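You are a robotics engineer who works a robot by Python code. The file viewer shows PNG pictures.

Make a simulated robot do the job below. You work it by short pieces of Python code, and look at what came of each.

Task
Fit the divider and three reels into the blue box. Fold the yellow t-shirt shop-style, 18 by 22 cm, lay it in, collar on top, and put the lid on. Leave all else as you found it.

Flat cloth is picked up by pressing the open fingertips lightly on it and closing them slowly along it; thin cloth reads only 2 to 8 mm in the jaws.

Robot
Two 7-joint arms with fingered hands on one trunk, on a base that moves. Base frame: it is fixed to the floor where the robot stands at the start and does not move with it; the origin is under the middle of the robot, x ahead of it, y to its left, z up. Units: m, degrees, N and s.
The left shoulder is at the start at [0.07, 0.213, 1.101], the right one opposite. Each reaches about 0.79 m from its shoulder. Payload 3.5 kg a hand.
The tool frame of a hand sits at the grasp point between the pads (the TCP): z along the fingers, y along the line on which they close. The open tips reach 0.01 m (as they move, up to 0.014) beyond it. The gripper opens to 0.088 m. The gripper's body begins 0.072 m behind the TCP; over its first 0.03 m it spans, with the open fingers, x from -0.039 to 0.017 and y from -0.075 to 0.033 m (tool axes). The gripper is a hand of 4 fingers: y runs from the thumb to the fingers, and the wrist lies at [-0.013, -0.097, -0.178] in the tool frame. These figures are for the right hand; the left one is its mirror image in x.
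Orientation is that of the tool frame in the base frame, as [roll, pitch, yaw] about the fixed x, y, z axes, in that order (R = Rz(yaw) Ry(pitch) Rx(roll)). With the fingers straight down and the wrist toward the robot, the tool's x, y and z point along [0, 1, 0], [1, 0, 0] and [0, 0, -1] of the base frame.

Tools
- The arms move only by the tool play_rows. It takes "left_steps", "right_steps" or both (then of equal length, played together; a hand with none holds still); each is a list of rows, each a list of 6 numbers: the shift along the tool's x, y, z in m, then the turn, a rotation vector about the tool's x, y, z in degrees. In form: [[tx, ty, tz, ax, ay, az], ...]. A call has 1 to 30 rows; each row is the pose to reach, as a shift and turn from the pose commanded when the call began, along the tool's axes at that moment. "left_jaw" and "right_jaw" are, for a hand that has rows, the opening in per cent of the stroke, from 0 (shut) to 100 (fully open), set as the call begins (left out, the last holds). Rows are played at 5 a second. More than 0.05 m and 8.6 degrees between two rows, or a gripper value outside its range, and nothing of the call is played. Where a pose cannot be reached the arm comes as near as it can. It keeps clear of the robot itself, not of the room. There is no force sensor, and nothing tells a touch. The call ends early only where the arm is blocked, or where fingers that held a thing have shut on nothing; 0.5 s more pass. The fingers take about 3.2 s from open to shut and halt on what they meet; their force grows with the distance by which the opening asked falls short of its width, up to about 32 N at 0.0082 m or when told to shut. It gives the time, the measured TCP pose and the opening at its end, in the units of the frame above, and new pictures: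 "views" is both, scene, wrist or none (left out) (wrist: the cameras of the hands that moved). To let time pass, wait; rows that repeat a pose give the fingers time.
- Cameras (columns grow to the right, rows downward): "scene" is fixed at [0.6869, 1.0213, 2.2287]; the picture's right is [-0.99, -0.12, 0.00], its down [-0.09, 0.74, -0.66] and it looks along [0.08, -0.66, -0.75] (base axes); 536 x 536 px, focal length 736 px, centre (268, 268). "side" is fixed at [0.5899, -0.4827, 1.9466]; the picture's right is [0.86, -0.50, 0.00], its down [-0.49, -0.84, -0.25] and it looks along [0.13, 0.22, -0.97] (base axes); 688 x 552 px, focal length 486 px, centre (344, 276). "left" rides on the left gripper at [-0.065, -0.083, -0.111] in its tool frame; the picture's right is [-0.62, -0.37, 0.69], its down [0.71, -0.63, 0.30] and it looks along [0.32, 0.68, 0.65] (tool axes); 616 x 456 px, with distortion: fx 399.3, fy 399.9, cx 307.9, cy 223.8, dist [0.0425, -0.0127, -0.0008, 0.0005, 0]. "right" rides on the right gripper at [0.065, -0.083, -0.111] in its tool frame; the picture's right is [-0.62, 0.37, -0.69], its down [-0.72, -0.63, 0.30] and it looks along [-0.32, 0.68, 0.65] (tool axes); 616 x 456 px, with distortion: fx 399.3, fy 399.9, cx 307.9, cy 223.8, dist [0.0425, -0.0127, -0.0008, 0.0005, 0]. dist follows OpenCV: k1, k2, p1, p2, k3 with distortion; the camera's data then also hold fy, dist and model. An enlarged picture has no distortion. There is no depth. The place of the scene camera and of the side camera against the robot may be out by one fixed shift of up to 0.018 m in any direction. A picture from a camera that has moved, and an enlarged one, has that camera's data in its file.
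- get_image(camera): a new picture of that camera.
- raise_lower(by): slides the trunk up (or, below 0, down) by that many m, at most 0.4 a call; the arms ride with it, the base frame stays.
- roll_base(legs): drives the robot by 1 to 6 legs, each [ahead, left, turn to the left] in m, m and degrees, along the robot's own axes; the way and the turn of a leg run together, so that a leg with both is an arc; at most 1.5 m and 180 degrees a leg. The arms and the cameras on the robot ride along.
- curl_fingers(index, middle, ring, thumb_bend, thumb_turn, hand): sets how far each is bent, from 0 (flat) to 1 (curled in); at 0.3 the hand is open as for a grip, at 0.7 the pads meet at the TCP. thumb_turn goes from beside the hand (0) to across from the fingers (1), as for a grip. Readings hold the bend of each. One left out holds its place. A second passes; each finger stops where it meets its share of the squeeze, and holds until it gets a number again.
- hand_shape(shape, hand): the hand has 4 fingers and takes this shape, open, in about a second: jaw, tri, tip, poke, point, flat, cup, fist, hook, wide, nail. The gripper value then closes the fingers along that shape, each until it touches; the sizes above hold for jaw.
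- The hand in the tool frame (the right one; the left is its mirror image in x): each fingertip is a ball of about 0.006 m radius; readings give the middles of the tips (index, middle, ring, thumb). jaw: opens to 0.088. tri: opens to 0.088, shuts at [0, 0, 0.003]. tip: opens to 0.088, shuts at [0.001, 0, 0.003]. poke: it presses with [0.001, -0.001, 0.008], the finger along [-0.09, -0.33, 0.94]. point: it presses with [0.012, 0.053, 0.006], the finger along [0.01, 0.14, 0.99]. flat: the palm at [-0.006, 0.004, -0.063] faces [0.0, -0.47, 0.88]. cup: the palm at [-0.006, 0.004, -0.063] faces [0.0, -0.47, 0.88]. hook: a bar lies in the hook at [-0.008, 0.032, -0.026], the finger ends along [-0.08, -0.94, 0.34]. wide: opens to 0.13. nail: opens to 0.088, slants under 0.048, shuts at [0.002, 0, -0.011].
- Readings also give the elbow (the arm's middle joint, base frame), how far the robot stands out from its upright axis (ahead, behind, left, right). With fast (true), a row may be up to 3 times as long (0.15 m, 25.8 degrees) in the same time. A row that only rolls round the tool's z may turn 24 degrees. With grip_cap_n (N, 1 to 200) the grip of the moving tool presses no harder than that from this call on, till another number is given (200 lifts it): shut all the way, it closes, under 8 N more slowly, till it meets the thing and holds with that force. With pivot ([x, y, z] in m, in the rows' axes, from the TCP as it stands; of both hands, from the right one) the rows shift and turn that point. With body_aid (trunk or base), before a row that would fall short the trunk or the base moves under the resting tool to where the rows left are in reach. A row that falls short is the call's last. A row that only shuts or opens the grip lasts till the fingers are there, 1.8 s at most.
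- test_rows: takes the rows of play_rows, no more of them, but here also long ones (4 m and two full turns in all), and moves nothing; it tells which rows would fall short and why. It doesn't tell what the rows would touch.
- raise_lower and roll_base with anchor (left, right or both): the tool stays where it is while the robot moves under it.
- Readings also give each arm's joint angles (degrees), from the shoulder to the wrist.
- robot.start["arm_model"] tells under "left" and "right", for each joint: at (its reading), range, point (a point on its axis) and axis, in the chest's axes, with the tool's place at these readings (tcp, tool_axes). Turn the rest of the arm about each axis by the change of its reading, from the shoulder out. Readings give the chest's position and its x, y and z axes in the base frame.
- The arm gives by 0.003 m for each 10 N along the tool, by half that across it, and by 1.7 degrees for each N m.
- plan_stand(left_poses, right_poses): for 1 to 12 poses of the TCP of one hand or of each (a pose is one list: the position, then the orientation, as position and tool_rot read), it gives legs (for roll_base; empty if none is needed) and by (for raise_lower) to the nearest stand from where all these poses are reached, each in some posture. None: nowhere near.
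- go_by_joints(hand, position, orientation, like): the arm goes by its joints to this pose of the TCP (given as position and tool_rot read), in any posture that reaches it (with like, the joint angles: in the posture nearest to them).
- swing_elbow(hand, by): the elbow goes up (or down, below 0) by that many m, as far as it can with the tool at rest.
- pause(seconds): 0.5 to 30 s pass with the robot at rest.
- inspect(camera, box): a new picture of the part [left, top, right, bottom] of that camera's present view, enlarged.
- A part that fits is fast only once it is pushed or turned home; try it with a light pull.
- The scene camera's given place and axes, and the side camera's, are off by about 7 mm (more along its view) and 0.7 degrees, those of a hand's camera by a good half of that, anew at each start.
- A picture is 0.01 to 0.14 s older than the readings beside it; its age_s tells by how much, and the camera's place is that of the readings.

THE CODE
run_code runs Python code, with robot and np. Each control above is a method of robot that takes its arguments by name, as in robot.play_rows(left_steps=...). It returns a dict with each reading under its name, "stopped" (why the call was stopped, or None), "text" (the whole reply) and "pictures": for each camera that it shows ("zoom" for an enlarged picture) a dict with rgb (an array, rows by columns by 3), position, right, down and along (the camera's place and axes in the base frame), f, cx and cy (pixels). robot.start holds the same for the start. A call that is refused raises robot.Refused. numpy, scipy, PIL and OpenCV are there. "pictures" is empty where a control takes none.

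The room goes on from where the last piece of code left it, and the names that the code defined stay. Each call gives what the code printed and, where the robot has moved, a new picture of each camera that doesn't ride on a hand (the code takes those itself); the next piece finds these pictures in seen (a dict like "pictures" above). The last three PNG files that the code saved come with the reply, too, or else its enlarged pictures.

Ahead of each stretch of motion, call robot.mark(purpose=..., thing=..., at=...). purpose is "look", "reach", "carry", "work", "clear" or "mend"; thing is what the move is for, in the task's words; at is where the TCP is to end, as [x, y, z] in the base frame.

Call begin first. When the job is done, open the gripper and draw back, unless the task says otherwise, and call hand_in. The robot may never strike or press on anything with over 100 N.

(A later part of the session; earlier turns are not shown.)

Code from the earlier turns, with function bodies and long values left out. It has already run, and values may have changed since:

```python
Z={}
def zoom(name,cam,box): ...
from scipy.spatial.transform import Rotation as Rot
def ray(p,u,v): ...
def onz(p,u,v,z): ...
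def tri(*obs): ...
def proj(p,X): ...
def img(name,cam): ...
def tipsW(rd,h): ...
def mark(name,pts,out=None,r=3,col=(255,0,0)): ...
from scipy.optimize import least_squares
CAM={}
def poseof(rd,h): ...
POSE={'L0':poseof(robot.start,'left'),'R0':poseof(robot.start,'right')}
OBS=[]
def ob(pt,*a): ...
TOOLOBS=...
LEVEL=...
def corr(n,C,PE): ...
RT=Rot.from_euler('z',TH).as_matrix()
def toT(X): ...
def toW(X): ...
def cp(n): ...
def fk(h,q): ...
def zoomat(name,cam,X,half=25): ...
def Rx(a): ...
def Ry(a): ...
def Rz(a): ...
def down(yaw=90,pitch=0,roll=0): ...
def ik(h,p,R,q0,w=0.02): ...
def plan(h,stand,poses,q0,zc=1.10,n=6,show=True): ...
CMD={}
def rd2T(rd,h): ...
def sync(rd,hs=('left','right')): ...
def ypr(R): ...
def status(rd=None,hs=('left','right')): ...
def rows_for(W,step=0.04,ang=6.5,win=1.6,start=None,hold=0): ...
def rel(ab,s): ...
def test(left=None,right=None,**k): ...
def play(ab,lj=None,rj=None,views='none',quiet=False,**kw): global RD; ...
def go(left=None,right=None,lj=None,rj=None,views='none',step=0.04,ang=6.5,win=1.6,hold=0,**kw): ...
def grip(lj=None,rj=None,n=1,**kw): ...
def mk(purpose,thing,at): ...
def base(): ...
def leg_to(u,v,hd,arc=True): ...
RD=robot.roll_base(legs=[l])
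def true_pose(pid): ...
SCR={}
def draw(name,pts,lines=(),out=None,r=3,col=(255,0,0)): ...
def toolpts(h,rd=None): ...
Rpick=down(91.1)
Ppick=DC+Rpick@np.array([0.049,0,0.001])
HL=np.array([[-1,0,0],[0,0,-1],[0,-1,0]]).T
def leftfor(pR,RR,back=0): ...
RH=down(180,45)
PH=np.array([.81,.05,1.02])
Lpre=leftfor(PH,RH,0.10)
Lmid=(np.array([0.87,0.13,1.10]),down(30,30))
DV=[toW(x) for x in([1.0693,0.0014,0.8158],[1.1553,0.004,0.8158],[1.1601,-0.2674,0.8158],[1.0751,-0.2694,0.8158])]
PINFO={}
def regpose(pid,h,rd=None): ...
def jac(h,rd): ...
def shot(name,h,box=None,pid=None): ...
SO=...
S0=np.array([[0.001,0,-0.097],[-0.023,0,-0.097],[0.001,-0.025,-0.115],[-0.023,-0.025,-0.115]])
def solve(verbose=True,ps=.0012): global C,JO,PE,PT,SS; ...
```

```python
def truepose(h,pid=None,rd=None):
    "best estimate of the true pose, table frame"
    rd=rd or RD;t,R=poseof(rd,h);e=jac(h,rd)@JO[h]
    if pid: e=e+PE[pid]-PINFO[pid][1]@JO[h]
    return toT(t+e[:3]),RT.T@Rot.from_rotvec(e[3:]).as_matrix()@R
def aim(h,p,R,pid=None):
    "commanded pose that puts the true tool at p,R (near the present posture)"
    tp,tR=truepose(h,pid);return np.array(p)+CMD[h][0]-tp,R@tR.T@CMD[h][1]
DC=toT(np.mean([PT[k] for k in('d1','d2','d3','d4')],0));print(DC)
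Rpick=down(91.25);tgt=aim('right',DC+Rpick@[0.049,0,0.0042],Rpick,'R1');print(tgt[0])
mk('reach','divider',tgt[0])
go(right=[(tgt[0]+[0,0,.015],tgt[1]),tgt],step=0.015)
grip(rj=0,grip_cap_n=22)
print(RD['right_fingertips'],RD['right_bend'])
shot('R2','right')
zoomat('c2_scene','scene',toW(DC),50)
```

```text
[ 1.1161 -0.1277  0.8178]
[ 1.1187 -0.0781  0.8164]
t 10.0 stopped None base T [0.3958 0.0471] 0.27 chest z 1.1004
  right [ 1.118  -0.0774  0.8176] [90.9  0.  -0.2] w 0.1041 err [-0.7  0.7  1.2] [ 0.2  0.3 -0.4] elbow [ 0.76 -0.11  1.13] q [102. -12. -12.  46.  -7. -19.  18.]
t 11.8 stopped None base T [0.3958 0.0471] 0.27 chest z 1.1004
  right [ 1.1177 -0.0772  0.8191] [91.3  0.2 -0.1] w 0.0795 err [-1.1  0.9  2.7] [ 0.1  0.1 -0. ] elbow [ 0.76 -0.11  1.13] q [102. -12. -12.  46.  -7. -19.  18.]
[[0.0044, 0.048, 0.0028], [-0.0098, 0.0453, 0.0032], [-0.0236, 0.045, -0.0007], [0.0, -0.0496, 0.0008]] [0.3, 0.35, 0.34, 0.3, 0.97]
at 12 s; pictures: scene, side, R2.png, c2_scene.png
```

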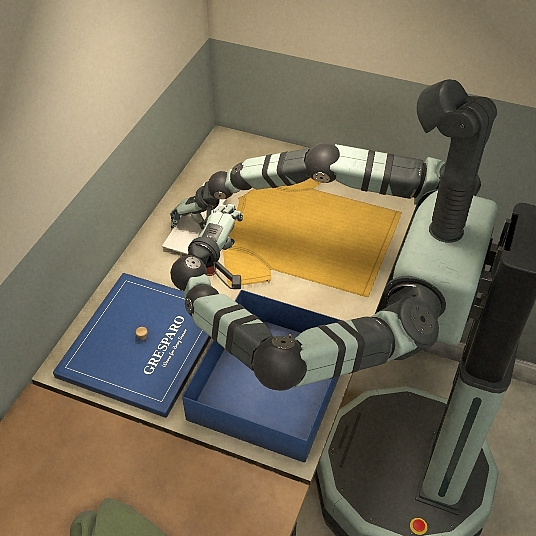

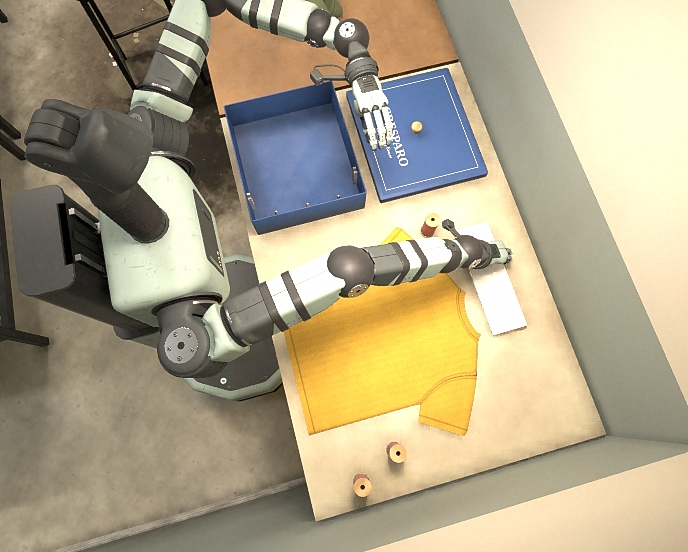

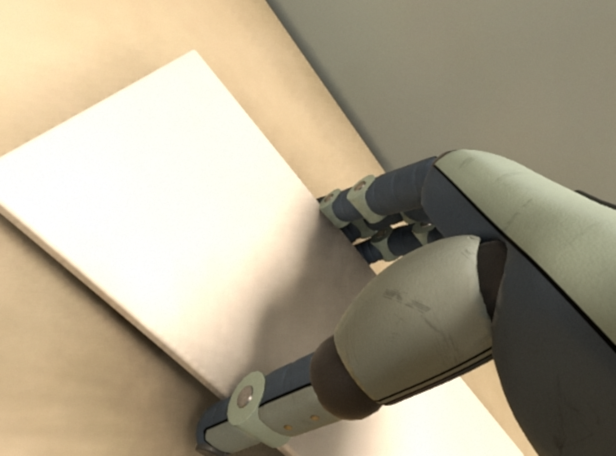

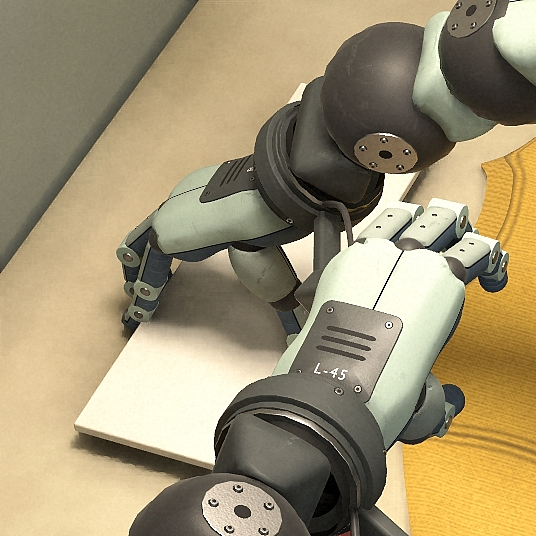

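```python
shot('R2a','right',[290,170,425,270],'R2')
shot('R2b','right',[170,356,305,456],'R2')
zoomat('c2_side','side',toW(DC),70);draw('c2_side',[PT[k] for k in('d1','d2','d3','d4')])
```

```text
at 12 s; pictures: R2a.png, R2b.png, c2_side.png
```

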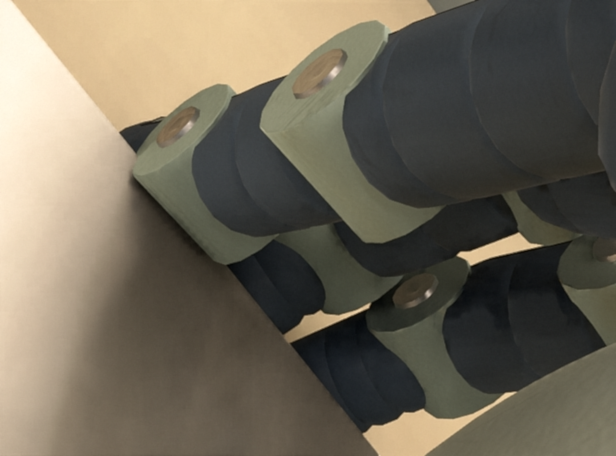

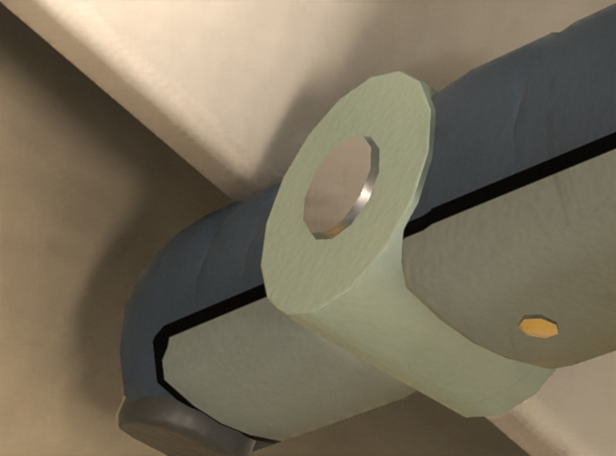

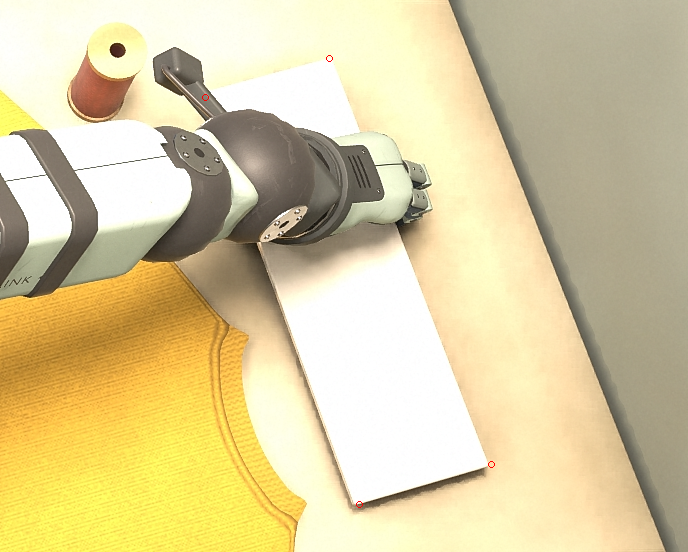

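```python
mk('carry','divider',PH)
p0,R0=CMD['right']
go(right=[(p0+[0,0,.015],R0,0.012),(p0+[-0.015,0,.06],R0,0.03)])
print(RD['right_fingertips'])
shot('R3','right')
zoomat('c3_side','side',toW(DC+[0,0,.06]),70)
zoomat('c3_scene','scene',toW(DC+[0,0,.06]),70)
```

```text
t 13.1 stopped None base T [0.3958 0.0471] 0.27 chest z 1.1004
  right [ 1.1023 -0.077   0.8778] [91.5  0.3  0.3] w 0.0793 err [-1.4  1.   1.4] [-0.3 -0.   0.2] elbow [ 0.74 -0.1   1.2 ] q [115. -14. -11.  59.  -9. -18.  18.]
[[0.0058, 0.0477, 0.0026], [-0.0098, 0.0453, 0.0032], [-0.0232, 0.0461, -0.0006], [0.0, -0.0496, 0.0008]]
at 13 s; pictures: scene, side, R3.png, c3_side.png, c3_scene.png
```

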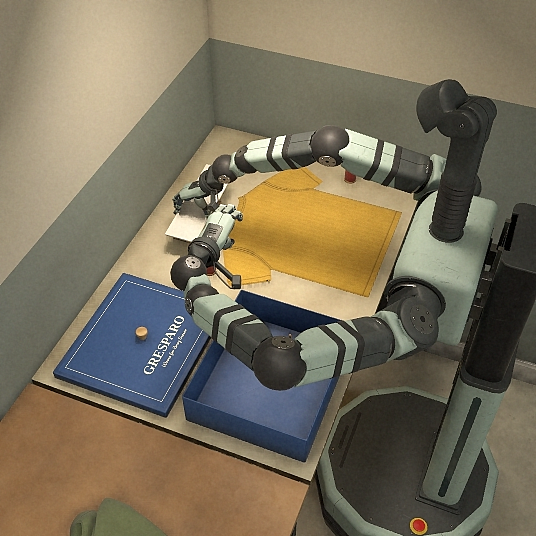

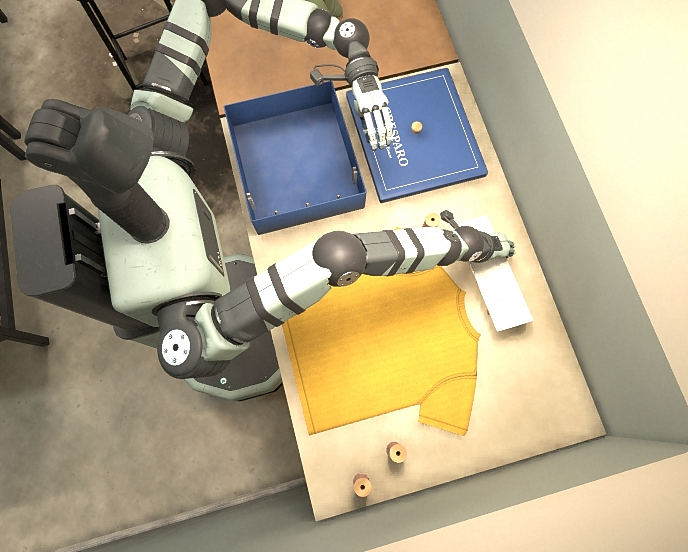

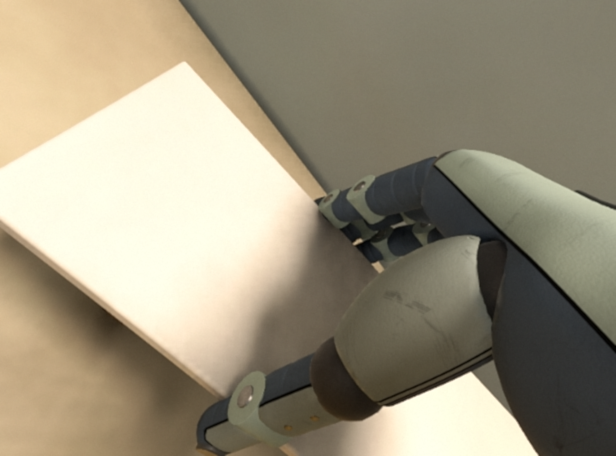

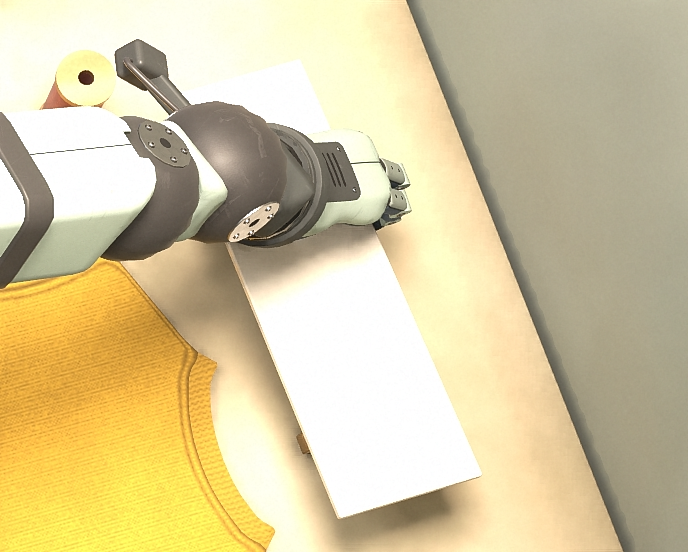

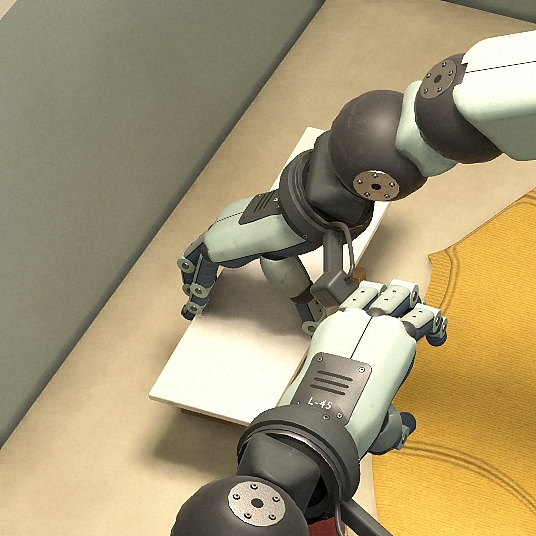

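```python
DL,DW,DT=0.2715,0.0852,0.0055
DK={'d1':(1,-1),'d2':(1,1),'d3':(-1,1),'d4':(-1,-1)}
def dcorner(k,face=-1): return np.array([DK[k][0]*DL/2,DK[k][1]*DW/2,face*DT/2])
def cp(n):
    cam,pid=CAM[n]
    if pid and pid not in PE: return corr(n,C,{pid:PINFO[pid][1]@JO[PINFO[pid][0]]})
    return corr(n,C,PE)
def fitpose(obs,p0,R0,lines=(),prior=(0.02,10)):
    "obs: (local point,picture,u,v); lines: (local a,local b,picture,u,v); table frame"
    cps={o[-3]:cp(o[-3]) for o in list(obs)+list(lines)}
    def f(x):
        R=Rot.from_rotvec(x[3:]).as_matrix()@R0;r=[]
        for q,n,u,v in obs: r+=list((proj(cps[n],toW(p0+x[:3]+R@q))-[u,v])/1.5)
        for a,b,n,u,v in lines:
            o,d=ray(cps[n],u,v);A=toW(p0+x[:3]+R@a);B=toW(p0+x[:3]+R@b);nn=np.cross(A-o,B-o);nn/=np.linalg.norm(nn)
            r.append(nn@d*cps[n]['f']/1.2)
        return np.r_[r,x[:3]/prior[0],x[3:]/np.radians(prior[1])]
    s=least_squares(f,np.zeros(6),x_scale=.01);print('res',(s.fun[:-6]*1.5).round(1))
    sd=np.sqrt(np.diag(np.linalg.inv(s.jac.T@s.jac)));print('sd',(sd[:3]*1000).round(2),np.degrees(sd[3:]).round(2))
    return p0+s.x[:3],Rot.from_rotvec(s.x[3:]).as_matrix()@R0
tp,tR=truepose('right')
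dp,dR=fitpose([(dcorner(k),n,u,v) for k,n,u,v in[('d2','R3',185,61),('d2','c3_side',299,61),('d3','c3_side',481,474),('d4','c3_side',340,517),('d2','c3_scene',149,397),('d3','c3_scene',307,127)]],tp+tR@[-.049,0,0],tR)
inR=(tR.T@(dp-tp),tR.T@dR);print(inR[0],np.degrees(Rot.from_matrix(inR[1]).as_rotvec()))
```

```text
res [-0.8  0.9  0.2 -1.8  0.8  0.2  0.   0.1 -0.5 -1.   0.9  0.3]
sd [0.63 0.37 1.61] [0.34 1.91 0.23]
[-0.048  -0.0013 -0.0032] [-0.4956 -4.2247  0.2985]
at 13 s; pictures: none, as the robot has not moved
```

```python
mk('carry','divider',PH)
go(right=[([1.06,-0.078,0.95],down(95,3)),([0.93,-0.04,1.0],down(135,20)),(PH,RH)],step=0.035,ang=6,win=2.5)
print(RD['right_fingertips'])
shot('R4','right');shot('L4','left')
zoomat('c4_side','side',toW(PH+[.05,0,0]),100)
zoomat('c4_scene','scene',toW(PH+[.05,0,0]),90)
```

```text
t 17.7 stopped None base T [0.3958 0.0471] 0.27 chest z 1.1001
  right [0.8086 0.0504 1.0214] [179.9  44.9  -0.2] w 0.0793 err [-1.4  0.4  1.4] [-0.1  0.2 -0.1] elbow [ 0.69 -0.26  1.28] q [134.  18.   7. 115. -68. -16. -73.]
[[0.0058, 0.0477, 0.0026], [-0.0088, 0.0448, 0.0034], [-0.0232, 0.0461, -0.0006], [0.0, -0.0496, 0.0008]]
at 18 s; pictures: scene, side, L4.png, c4_side.png, c4_scene.png
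```

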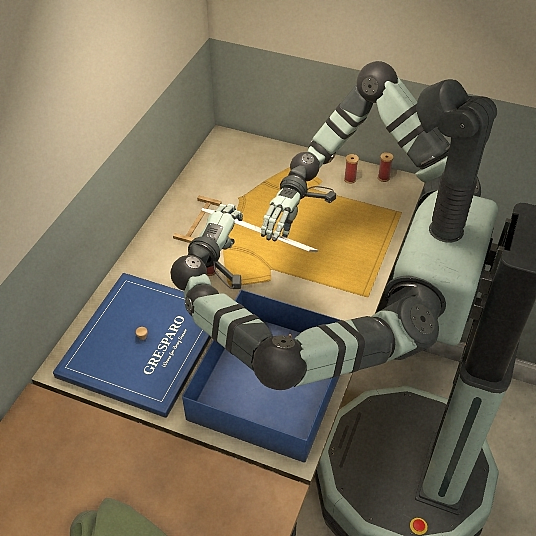

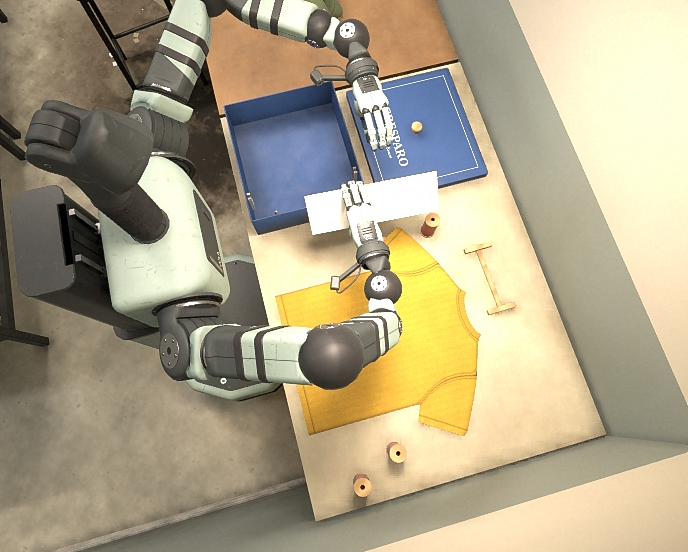

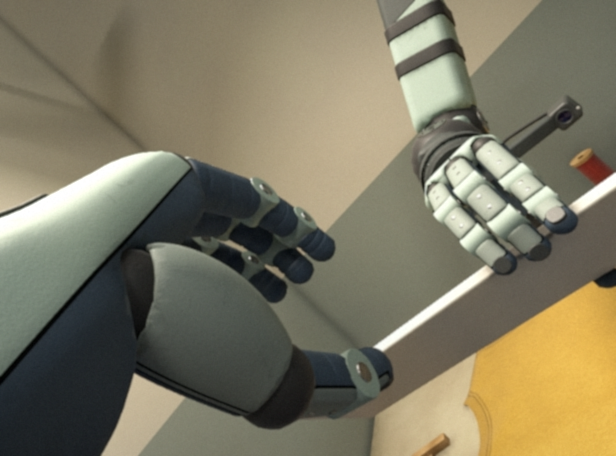

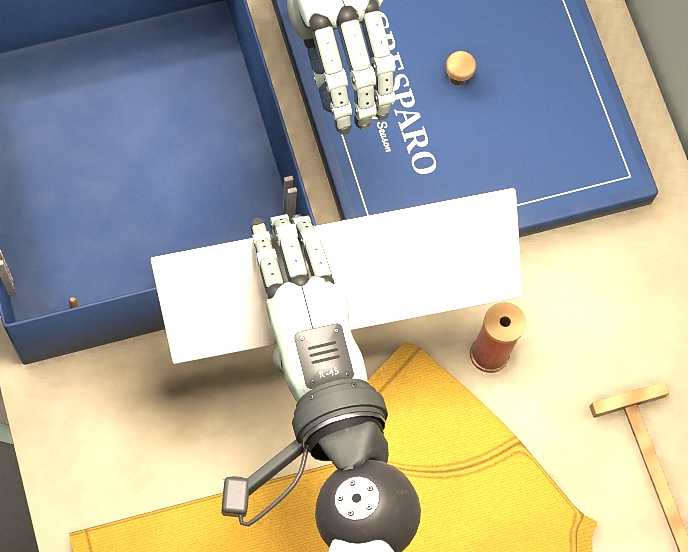

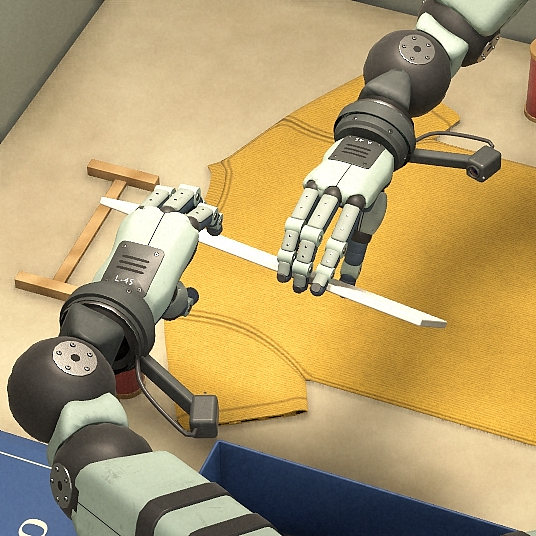

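```python
regpose('L4','left');regpose('R4','right')
SO+=[('R4',0,'c4_side',302,338),('R4',1,'c4_side',335,331),('R4',2,'c4_side',315,381),('R4',3,'c4_side',348,374),('R4',0,'c4_scene',368,167),('R4',1,'c4_scene',335,156),('L4',1,'c4_scene',125,247),('L4',0,'c4_scene',157,255)]
solve()
tp,tR=truepose('right','R4')
dp,dR=fitpose([(dcorner(k,f),n,u,v) for k,f,n,u,v in[('d2',-1,'c4_side',151,259),('d1',-1,'c4_side',173,363),('d3',-1,'c4_side',515,189),('d4',-1,'c4_side',521,296),('d2',0,'c4_scene',420,323),('d1',0,'c4_scene',446,323),('d3',0,'c4_scene',101,200)]],tp+tR@inR[0],tR@inR[1],
  lines=[(dcorner('d2',-1),dcorner('d3',-1),'L4',400,327),(dcorner('d2',-1),dcorner('d3',-1),'L4',612,174),(dcorner('d1',1),dcorner('d4',1),'L4',450,367),(dcorner('d1',1),dcorner('d4',1),'L4',560,300)])
inR=(tR.T@(dp-tp),tR.T@dR);print(inR[0],np.degrees(Rot.from_matrix(inR[1]).as_rotvec()))
def drawdiv(name,dp,dR,extra=()):
    c=[toW(dp+dR@dcorner(k,f)) for f in(-1,1) for k in DK]
    draw(name,list(extra),[(c[j+i],c[j+(i+1)%4]) for j in(0,4) for i in range(4)])
drawdiv('L4',dp,dR);drawdiv('c4_scene',dp,dR)
print(dp,ypr(dR))
```

```text
rms 0.4452588009739408
L0 [1.9 2.5 0.1] [ 0.22 -0.35  0.53] rest [ 0.1 -0.1 -0.4]
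L1 [ 2.3  1.1 -2. ] [0.2  0.4  0.52] rest [ 0.4 -0.   0.2]
L4 [ 1.9  1.4 -2.4] [0.18 0.38 0.49] rest [ 0.   0.2 -0.2]
R0 [-0.8  1.1 -0.6] [ 0.11 -0.1  -0.21] rest [0.2 0.3 0.9]
R1 [-2.9 -2.4 -4.6] [-0.08  0.41  0.03] rest [-0.9 -1.3 -1.2]
R4 [-1.6  1.  -0.6] [ 0.03  0.39 -0.01] rest [0.1 0.9 0.6]
{'left': array([-0.03, -0.  , -0.26, -0.14,  0.23,  0.21,  0.05]), 'right': array([-0.14, -0.01, -0.1 ,  0.35, -0.08,  0.12, -0.06])}
res [-0.5 -0.2  0.1  0.5  0.9 -0.3  2.2 -0.   1.1  1.3  0.6  1.9  0.1 -0.3  1.6 -1.8  1.1 -1.6]
sd [0.44 0.48 0.41] [0.47 0.26 0.2 ]
[-0.0496  0.0005 -0.0071] [ 0.3018 -5.425   0.8569]
[0.8566 0.0467 1.0257] [175.4  44.7   2.7]
at 18 s; pictures: L4.png, c4_scene.png
```

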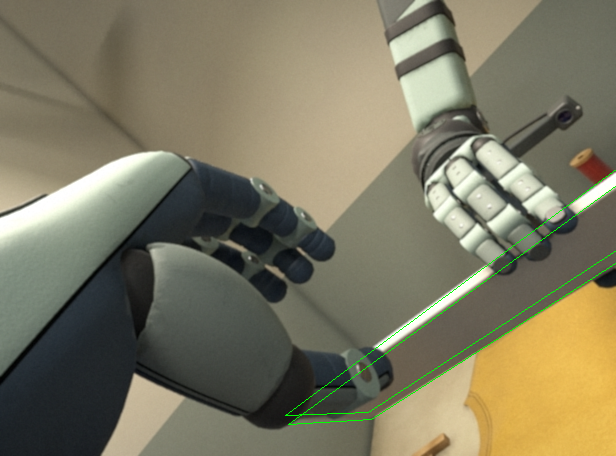

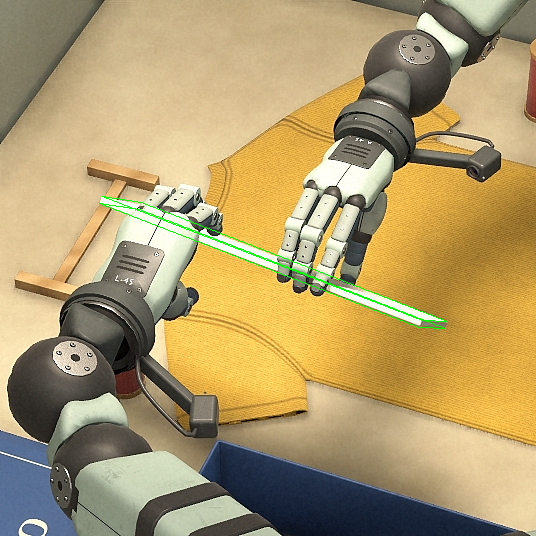

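```python
gL=np.array([-0.018,DW/2-0.022,0])
t1=aim('left',dp+dR@(gL+[0,0.045,0]),dR@HL,'L4');t2=aim('left',dp+dR@gL,dR@HL,'L4')
r=test(left=[t1,t2],step=0.02)
if 'every row' in r['text']:
    mk('reach','divider',t2[0])
    go(left=[t1,t2],step=0.02)
    shot('L5','left')
    zoomat('c5_side','side',toW(dp),70)
    zoomat('c5_scene','scene',toW(dp),70)
```

```text
7 rows; every row is in reach
left fingertips at the last pose, as now bent (base frame): [[0.847, -0.181, 1.059], [0.86, -0.186, 1.06], [0.874, -0.188, 1.063], [0.867, -0.148, 1.024]]
t 20.0 stopped None base T [0.3958 0.0471] 0.27 chest z 1.1001
  left [0.873  0.0592 1.0435] [-5.1 45.6 -2.9] w 0.0385 err [-1.8  1.   1.3] [-0.1  0.1 -0.1] elbow [0.69 0.44 1.18] q [114.  42.  50.  97. -29. -43. -80.]
at 20 s; pictures: scene, side, L5.png, c5_side.png, c5_scene.png
```

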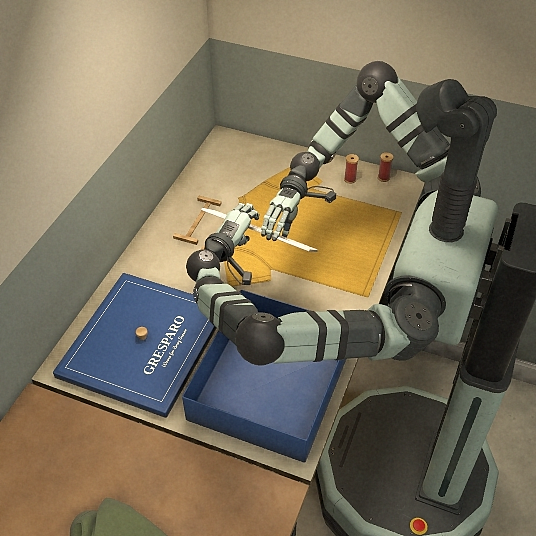

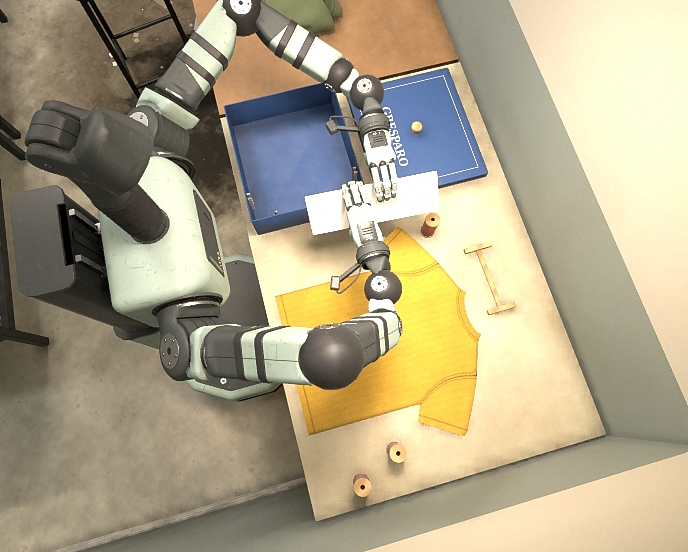

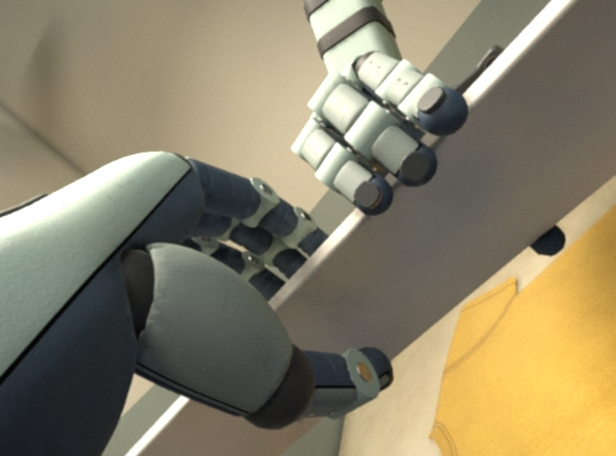

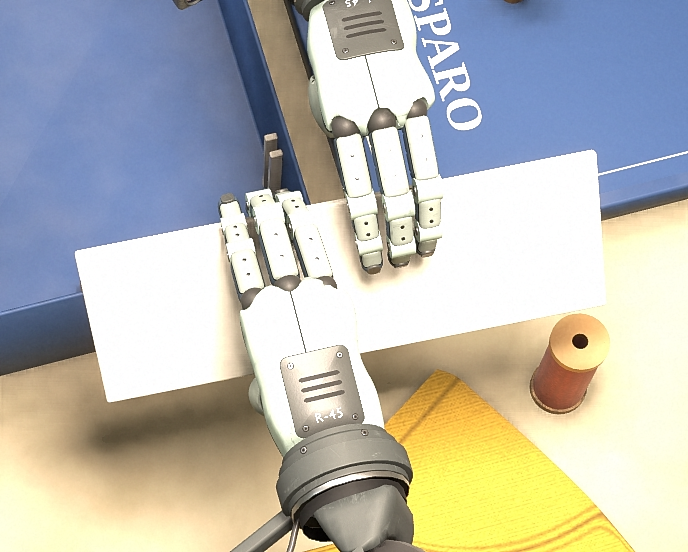

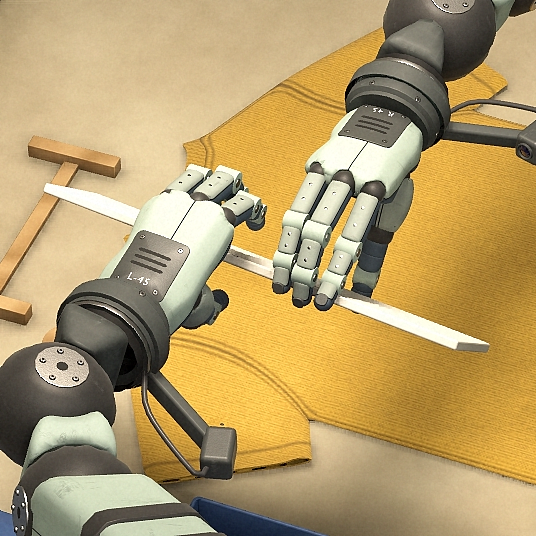

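```python
grip(lj=0,n=2)
print(RD['left_fingertips'],RD['left_bend'],RD['right_fingertips'])
shot('L6','left')
zoomat('c6_side','side',toW(dp),70)
zoomat('c6_scene','scene',toW(dp),70)
```

```text
t 22.2 stopped None base T [0.3958 0.0471] 0.27 chest z 1.1001
  left [0.8727 0.0594 1.0433] [-5.2 45.6 -3. ] w 0.0 err [-2.   1.1  1.1] [-0.1 -0.  -0.2] elbow [0.69 0.44 1.18] q [114.  42.  50.  97. -29. -43. -80.]
[[-0.0044, 0.0034, 0.0041], [0.0099, 0.0024, 0.0022], [0.0226, 0.0028, 0.0013], [-0.0009, -0.0089, 0.0016]] [0.7, 0.71, 0.71, 0.67, 1.0] [[0.0058, 0.0477, 0.0026], [-0.0094, 0.0455, 0.0037], [-0.0232, 0.0461, -0.0006], [0.0007, -0.0485, 0.001]]
at 22 s; pictures: scene, side, L6.png, c6_side.png, c6_scene.png
```

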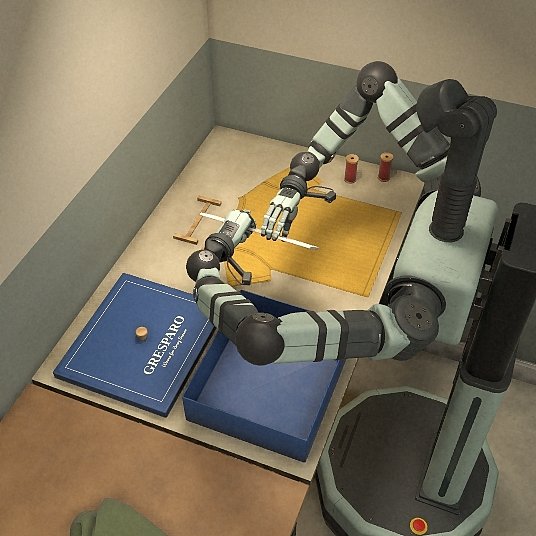

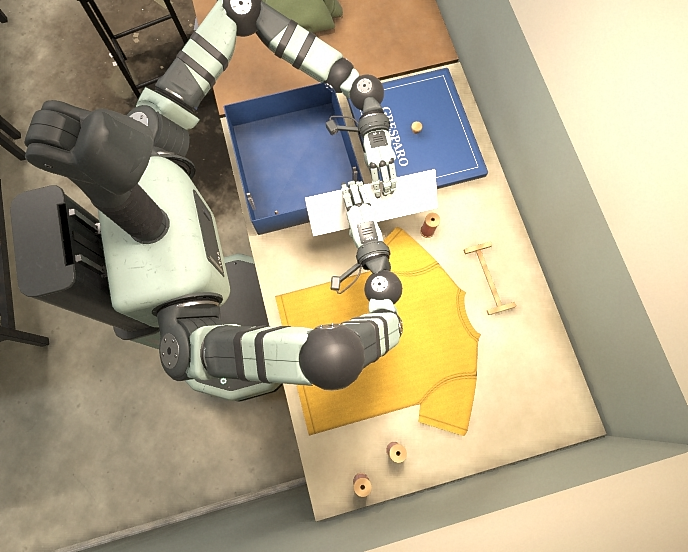

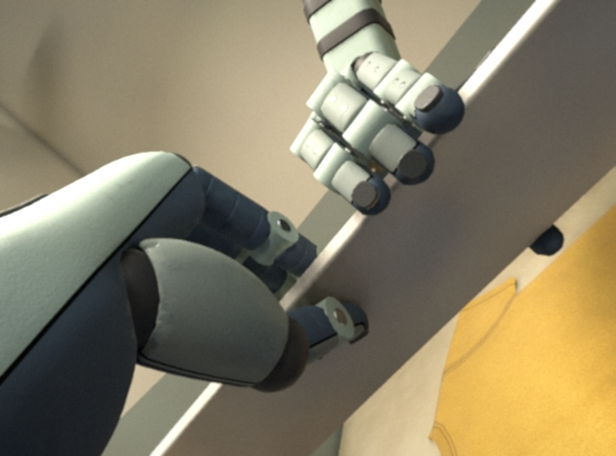

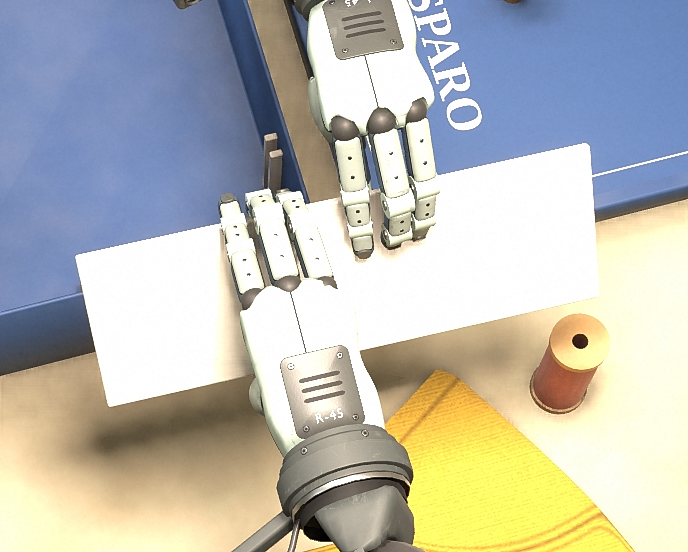

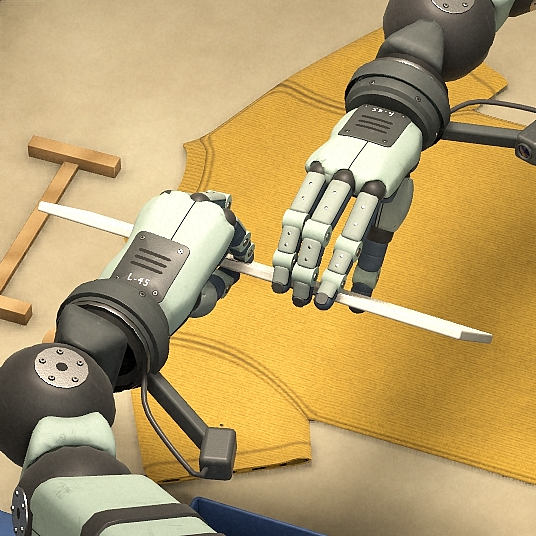

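```python
shot('L6a','left',[250,200,410,360],'L6')
shot('R6','right')
zoomat('c6b_scene','scene',toW(CMD['left'][0]),22)
print(RD['text'])
```

```text
clock: 22.2
left_position: [0.8593, -0.1636, 1.0433]
left_tool_rot: [134.4, -3.0, -19.9]
left_gripper_width: 0.0
left_shape: jaw
left_bend: [0.7, 0.71, 0.71, 0.67, 1.0]
left_fingertips: [[-0.0044, 0.0034, 0.0041], [0.0099, 0.0024, 0.0022], [0.0226, 0.0028, 0.0013], [-0.0009, -0.0089, 0.0016]]
left_joint angles: [114.2, 41.7, 50.1, 97.1, -28.9, -42.8, -79.7]
left_elbow: [0.778, 0.2481, 1.1801]
right_position: [0.7951, -0.1565, 1.0216]
right_tool_rot: [134.9, 0.1, 165.1]
right_gripper_width: 0.0795
right_shape: wide
right_bend: [0.3, 0.35, 0.34, 0.37, 0.98]
right_fingertips: [[0.0058, 0.0477, 0.0026], [-0.0094, 0.0455, 0.0037], [-0.0232, 0.0461, -0.0006], [0.0007, -0.0485, 0.001]]
right_joint angles: [133.9, 18.5, 6.8, 114.5, -68.3, -16.3, -73.6]
right_elbow: [0.602, -0.4247, 1.2742]
left joints allow a turn about the tool's z of: [130.0, -300.0]
trunk travel left (down, up): [-0.664, 0.176]
robot x, y, heading: [0.3948, -0.0547, -14.4]
stands out: [0.55, 0.26, 0.47, 0.37]
chest position: [0.3996, -0.0581, 1.1001]
chest axes: [[0.9672, -0.2538, -0.0035], [0.2538, 0.9673, -0.0002], [0.0034, -0.0007, 1.0]]
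at 22 s; pictures: L6a.png, R6.png, c6b_scene.png
```

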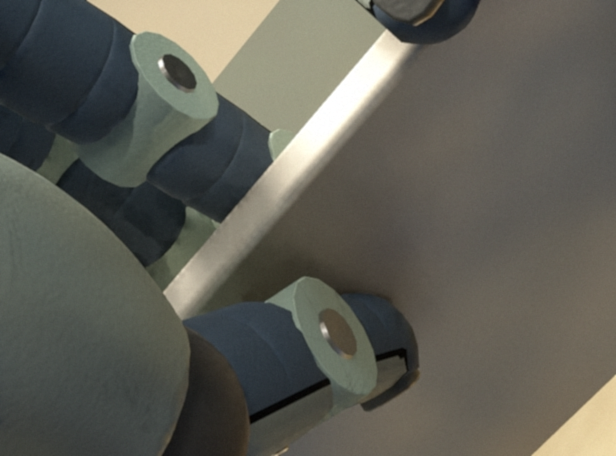

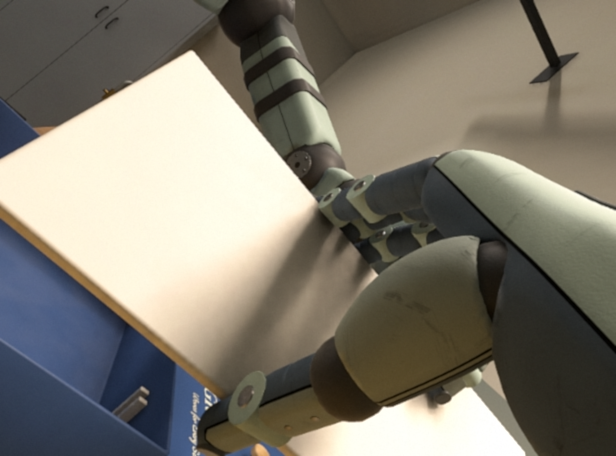

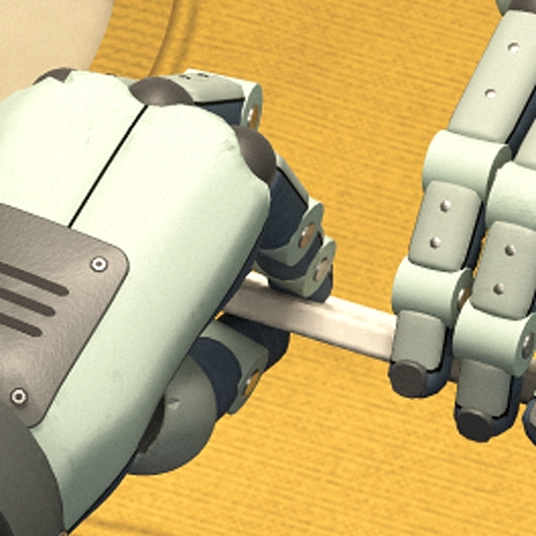

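```python
p0,R0=CMD['right']
mk('clear','divider',p0+R0@[0,0,-.045])
grip(rj=85,n=1)
go(right=[(p0+R0@[0,0,-.045],R0)],step=0.02)
status();print(RD['left_fingertips'])
shot('L7','left');shot('R7','right')
zoomat('c7_side','side',toW(dp),70)
zoomat('c7_scene','scene',toW(dp),70)
```

```text
t 24.1 stopped None base T [0.3958 0.0471] 0.27 chest z 1.1001
  right [0.8089 0.0508 1.0211] [179.8  45.    0.1] w 0.111 err [-1.1  0.8  1.1] [-0.  -0.1 -0.2] elbow [ 0.69 -0.26  1.27] q [134.  18.   7. 115. -68. -16. -74.]
t 26.1 stopped None base T [0.3958 0.0471] 0.27 chest z 1.1001
  right [0.809  0.0194 1.0532] [179.7  44.9   0.1] w 0.111 err [-1.   1.2  1.4] [-0.1 -0.1 -0.3] elbow [ 0.66 -0.28  1.29] q [140.  23.   3. 115. -69. -22. -69.]
t 26.1 stopped None base T [0.3958 0.0471] 0.27 chest z 1.1001
  left [0.8727 0.0595 1.0437] [-5.1 45.6 -2.9] w 0.0 err [-2.   1.3  1.5] [-0.1  0.1 -0.1] elbow [0.69 0.44 1.18] q [114.  42.  50.  97. -29. -43. -80.]
  right [0.809  0.0194 1.0532] [179.7  44.9   0.1] w 0.111 err [-1.   1.2  1.4] [-0.1 -0.1 -0.3] elbow [ 0.66 -0.28  1.29] q [140.  23.   3. 115. -69. -22. -69.]
[[-0.0054, 0.0032, 0.0052], [0.0093, 0.0034, 0.0014], [0.023, 0.0003, 0.0], [-0.0025, -0.0083, 0.0021]]
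at 26 s; pictures: scene, side, R7.png, c7_side.png, c7_scene.png
```

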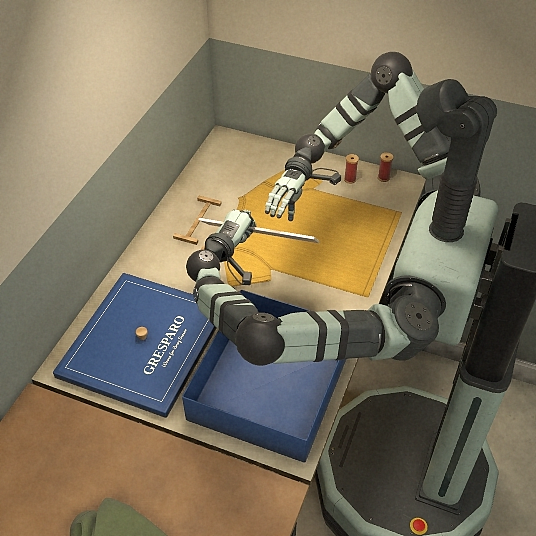

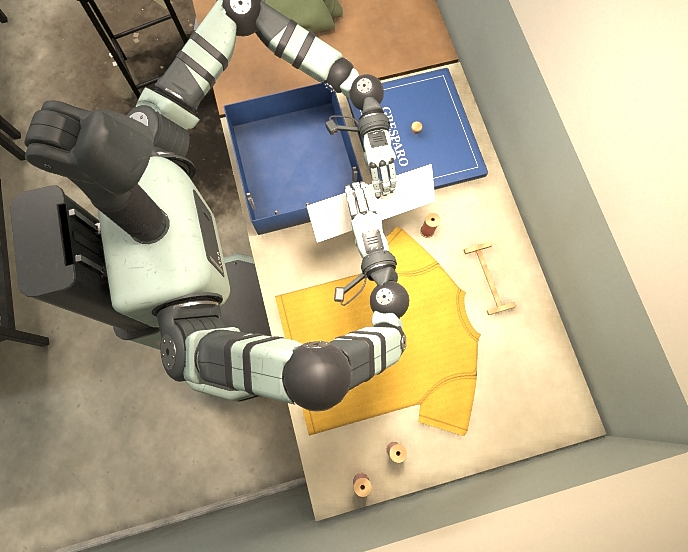

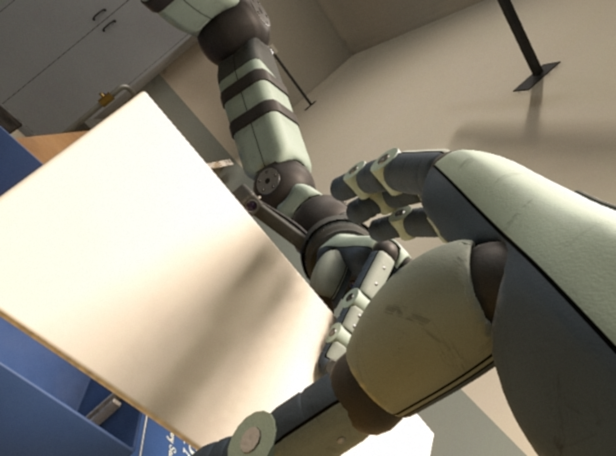

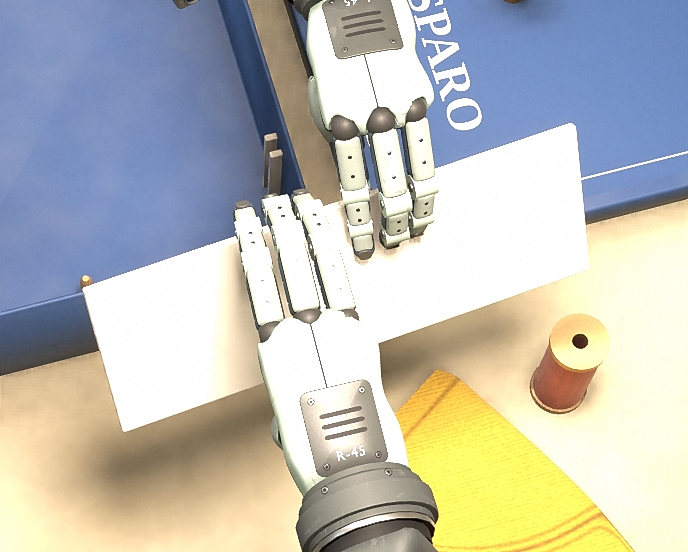

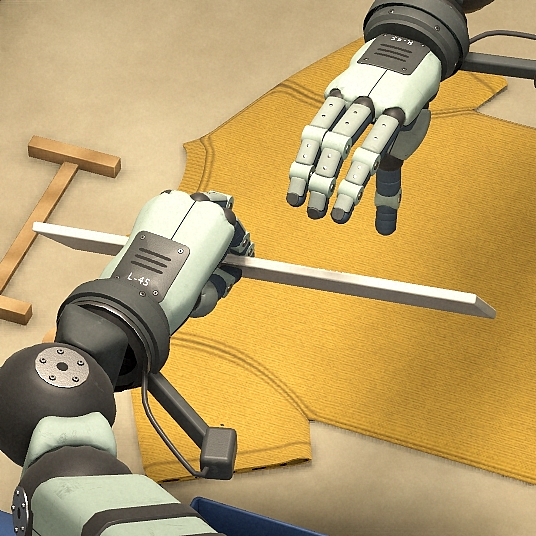

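```python
regpose('L7','left')
SO+=[('L7',1,'c7_scene',142,237),('L7',0,'c7_scene',181,251),('L7',2,'c7_scene',155,292),('L7',0,'c7_side',345,50),('L7',1,'c7_side',395,41),('R7',0,'c7_side',311,401),('R7',1,'c7_side',361,390),('R7',2,'c7_side',323,468),('R7',3,'c7_side',374,456)]
solve(False)
tp,tR=truepose('left','L7')
dp,dR=fitpose([(dcorner(k,f),n,u,v) for k,f,n,u,v in[('d2',-1,'c7_side',83,288),('d1',-1,'c7_side',124,431),('d3',-1,'c7_side',575,123),('d4',-1,'c7_side',588,269),('d2',0,'c7_scene',476,299),('d1',0,'c7_scene',495,314),('d3',0,'c7_scene',33,227),('d2',-1,'R7',142,92)]],dp,dR)
inL=(tR.T@(dp-tp),tR.T@dR);print(inL[0],np.degrees(Rot.from_matrix(inL[1]@HL).as_rotvec()))
drawdiv('L7',dp,dR);drawdiv('c7_scene',dp,dR)
for n in ['Ra','Rb','Rc','Rd','b1','b2','b3']: print(n,toT(PT[n]))
```

```text
res [-1.   3.4 -1.2  2.  -1.3  0.3  2.1 -1.2  0.9  4.9  1.7  1.6  1.2  0.1  6.   0.8]
sd [0.28 0.37 0.54] [0.6  0.2  0.15]
[-0.0166 -0.0015  0.0213] [  4.7142   4.0025 -10.9548]
Ra [0.8667 0.1992 0.873 ]
Rb [0.8666 0.2111 0.8729]
Rc [0.6016 0.1987 0.8729]
Rd [0.6018 0.2103 0.8729]
b1 [0.8723 0.1309 0.897 ]
b2 [0.596  0.1293 0.8972]
b3 [0.8713 0.4459 0.8971]
at 26 s; pictures: L7.png, c7_scene.png
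```

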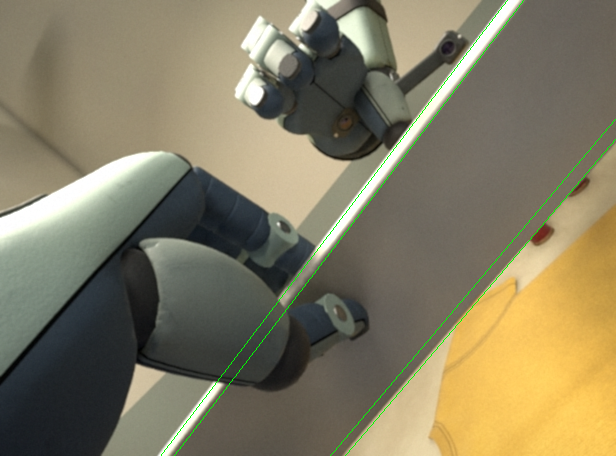

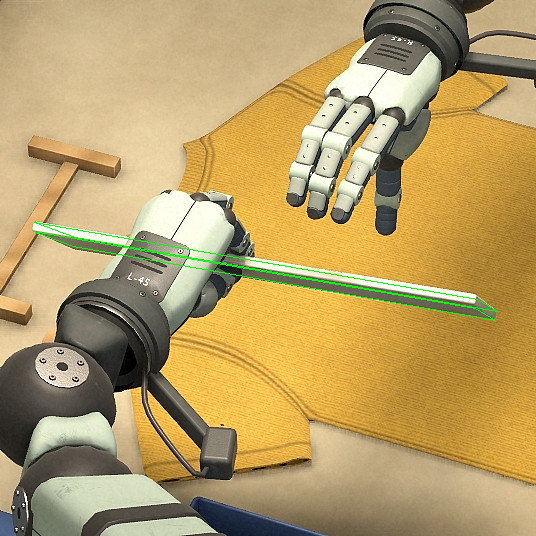

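```python
DT=0.004
def slot():
    a=toT((PT['Rc']+PT['Rd'])/2);b=toT((PT['Ra']+PT['Rb'])/2)
    yaw=np.degrees(np.arctan2(b[1]-a[1],b[0]-a[0]));return (a+b)/2,Rz(yaw)@np.array([[-1,0,0],[0,0,1],[0,1,0]]).T
SC,SR=slot();print(SC)
def left_for_div(zbot,pid):
    c=np.array([SC[0],SC[1],zbot+DW/2]);R=SR@inL[1].T;return aim('left',c-R@inL[0],R,pid)
t=left_for_div(0.912,'L7');print(t[0],ypr(t[1]))
Lw=[(CMD['left'][0]+[-.01,.03,0],CMD['left'][1]),(t[0]+[.02,-.02,.04],t[1]),t]
Rw=[([.80,-.07,1.07],down(160,30)),([.78,-.28,1.03],down(105,5)),([.775,-.42,.97],down(82))]
r=test(left=Lw,right=Rw)
if 'every row' in r['text']:
    mk('carry','divider',t[0])
    go(left=Lw,right=Rw,rj=45,win=2.2)
    shot('L8','left')
    zoomat('s8n','side',toW([.6,.205,.93]),35)
    zoomat('s8f','side',toW([.868,.205,.93]),35)
```

```text
[0.7342 0.2048 0.8729]
[0.7521 0.1999 0.9768] [-11.5   5.3   3.4]
19 rows; every row is in reach
left fingertips at the last pose, as now bent (base frame): [[0.77, 0.003, 0.974], [0.783, -0.002, 0.975], [0.797, -0.007, 0.976], [0.778, 0.012, 0.975]]
right fingertips at the last pose, as now bent (base frame): [[0.7, -0.62, 0.976], [0.695, -0.633, 0.975], [0.689, -0.646, 0.978], [0.586, -0.578, 0.976]]
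t 30.7 stopped None base T [0.3958 0.0471] 0.27 chest z 1.1004
  left [0.7502 0.2012 0.9781] [-11.5   5.4   3.5] w 0.0 err [-1.9  1.2  1.3] [-0.1  0.1  0. ] elbow [0.58 0.46 1.29] q [ 156.   44.   19.  123.    8.  -50. -100.]
  right [ 0.7729 -0.4195  0.9713] [82.   0.   0.3] w 0.0582 err [-2.1  0.5  1.3] [-0.3  0.  -0. ] elbow [ 0.63 -0.23  1.34] q [147.   7. -70. 122. -57.  -3. -31.]
at 31 s; pictures: scene, side, L8.png, s8n.png, s8f.png
```

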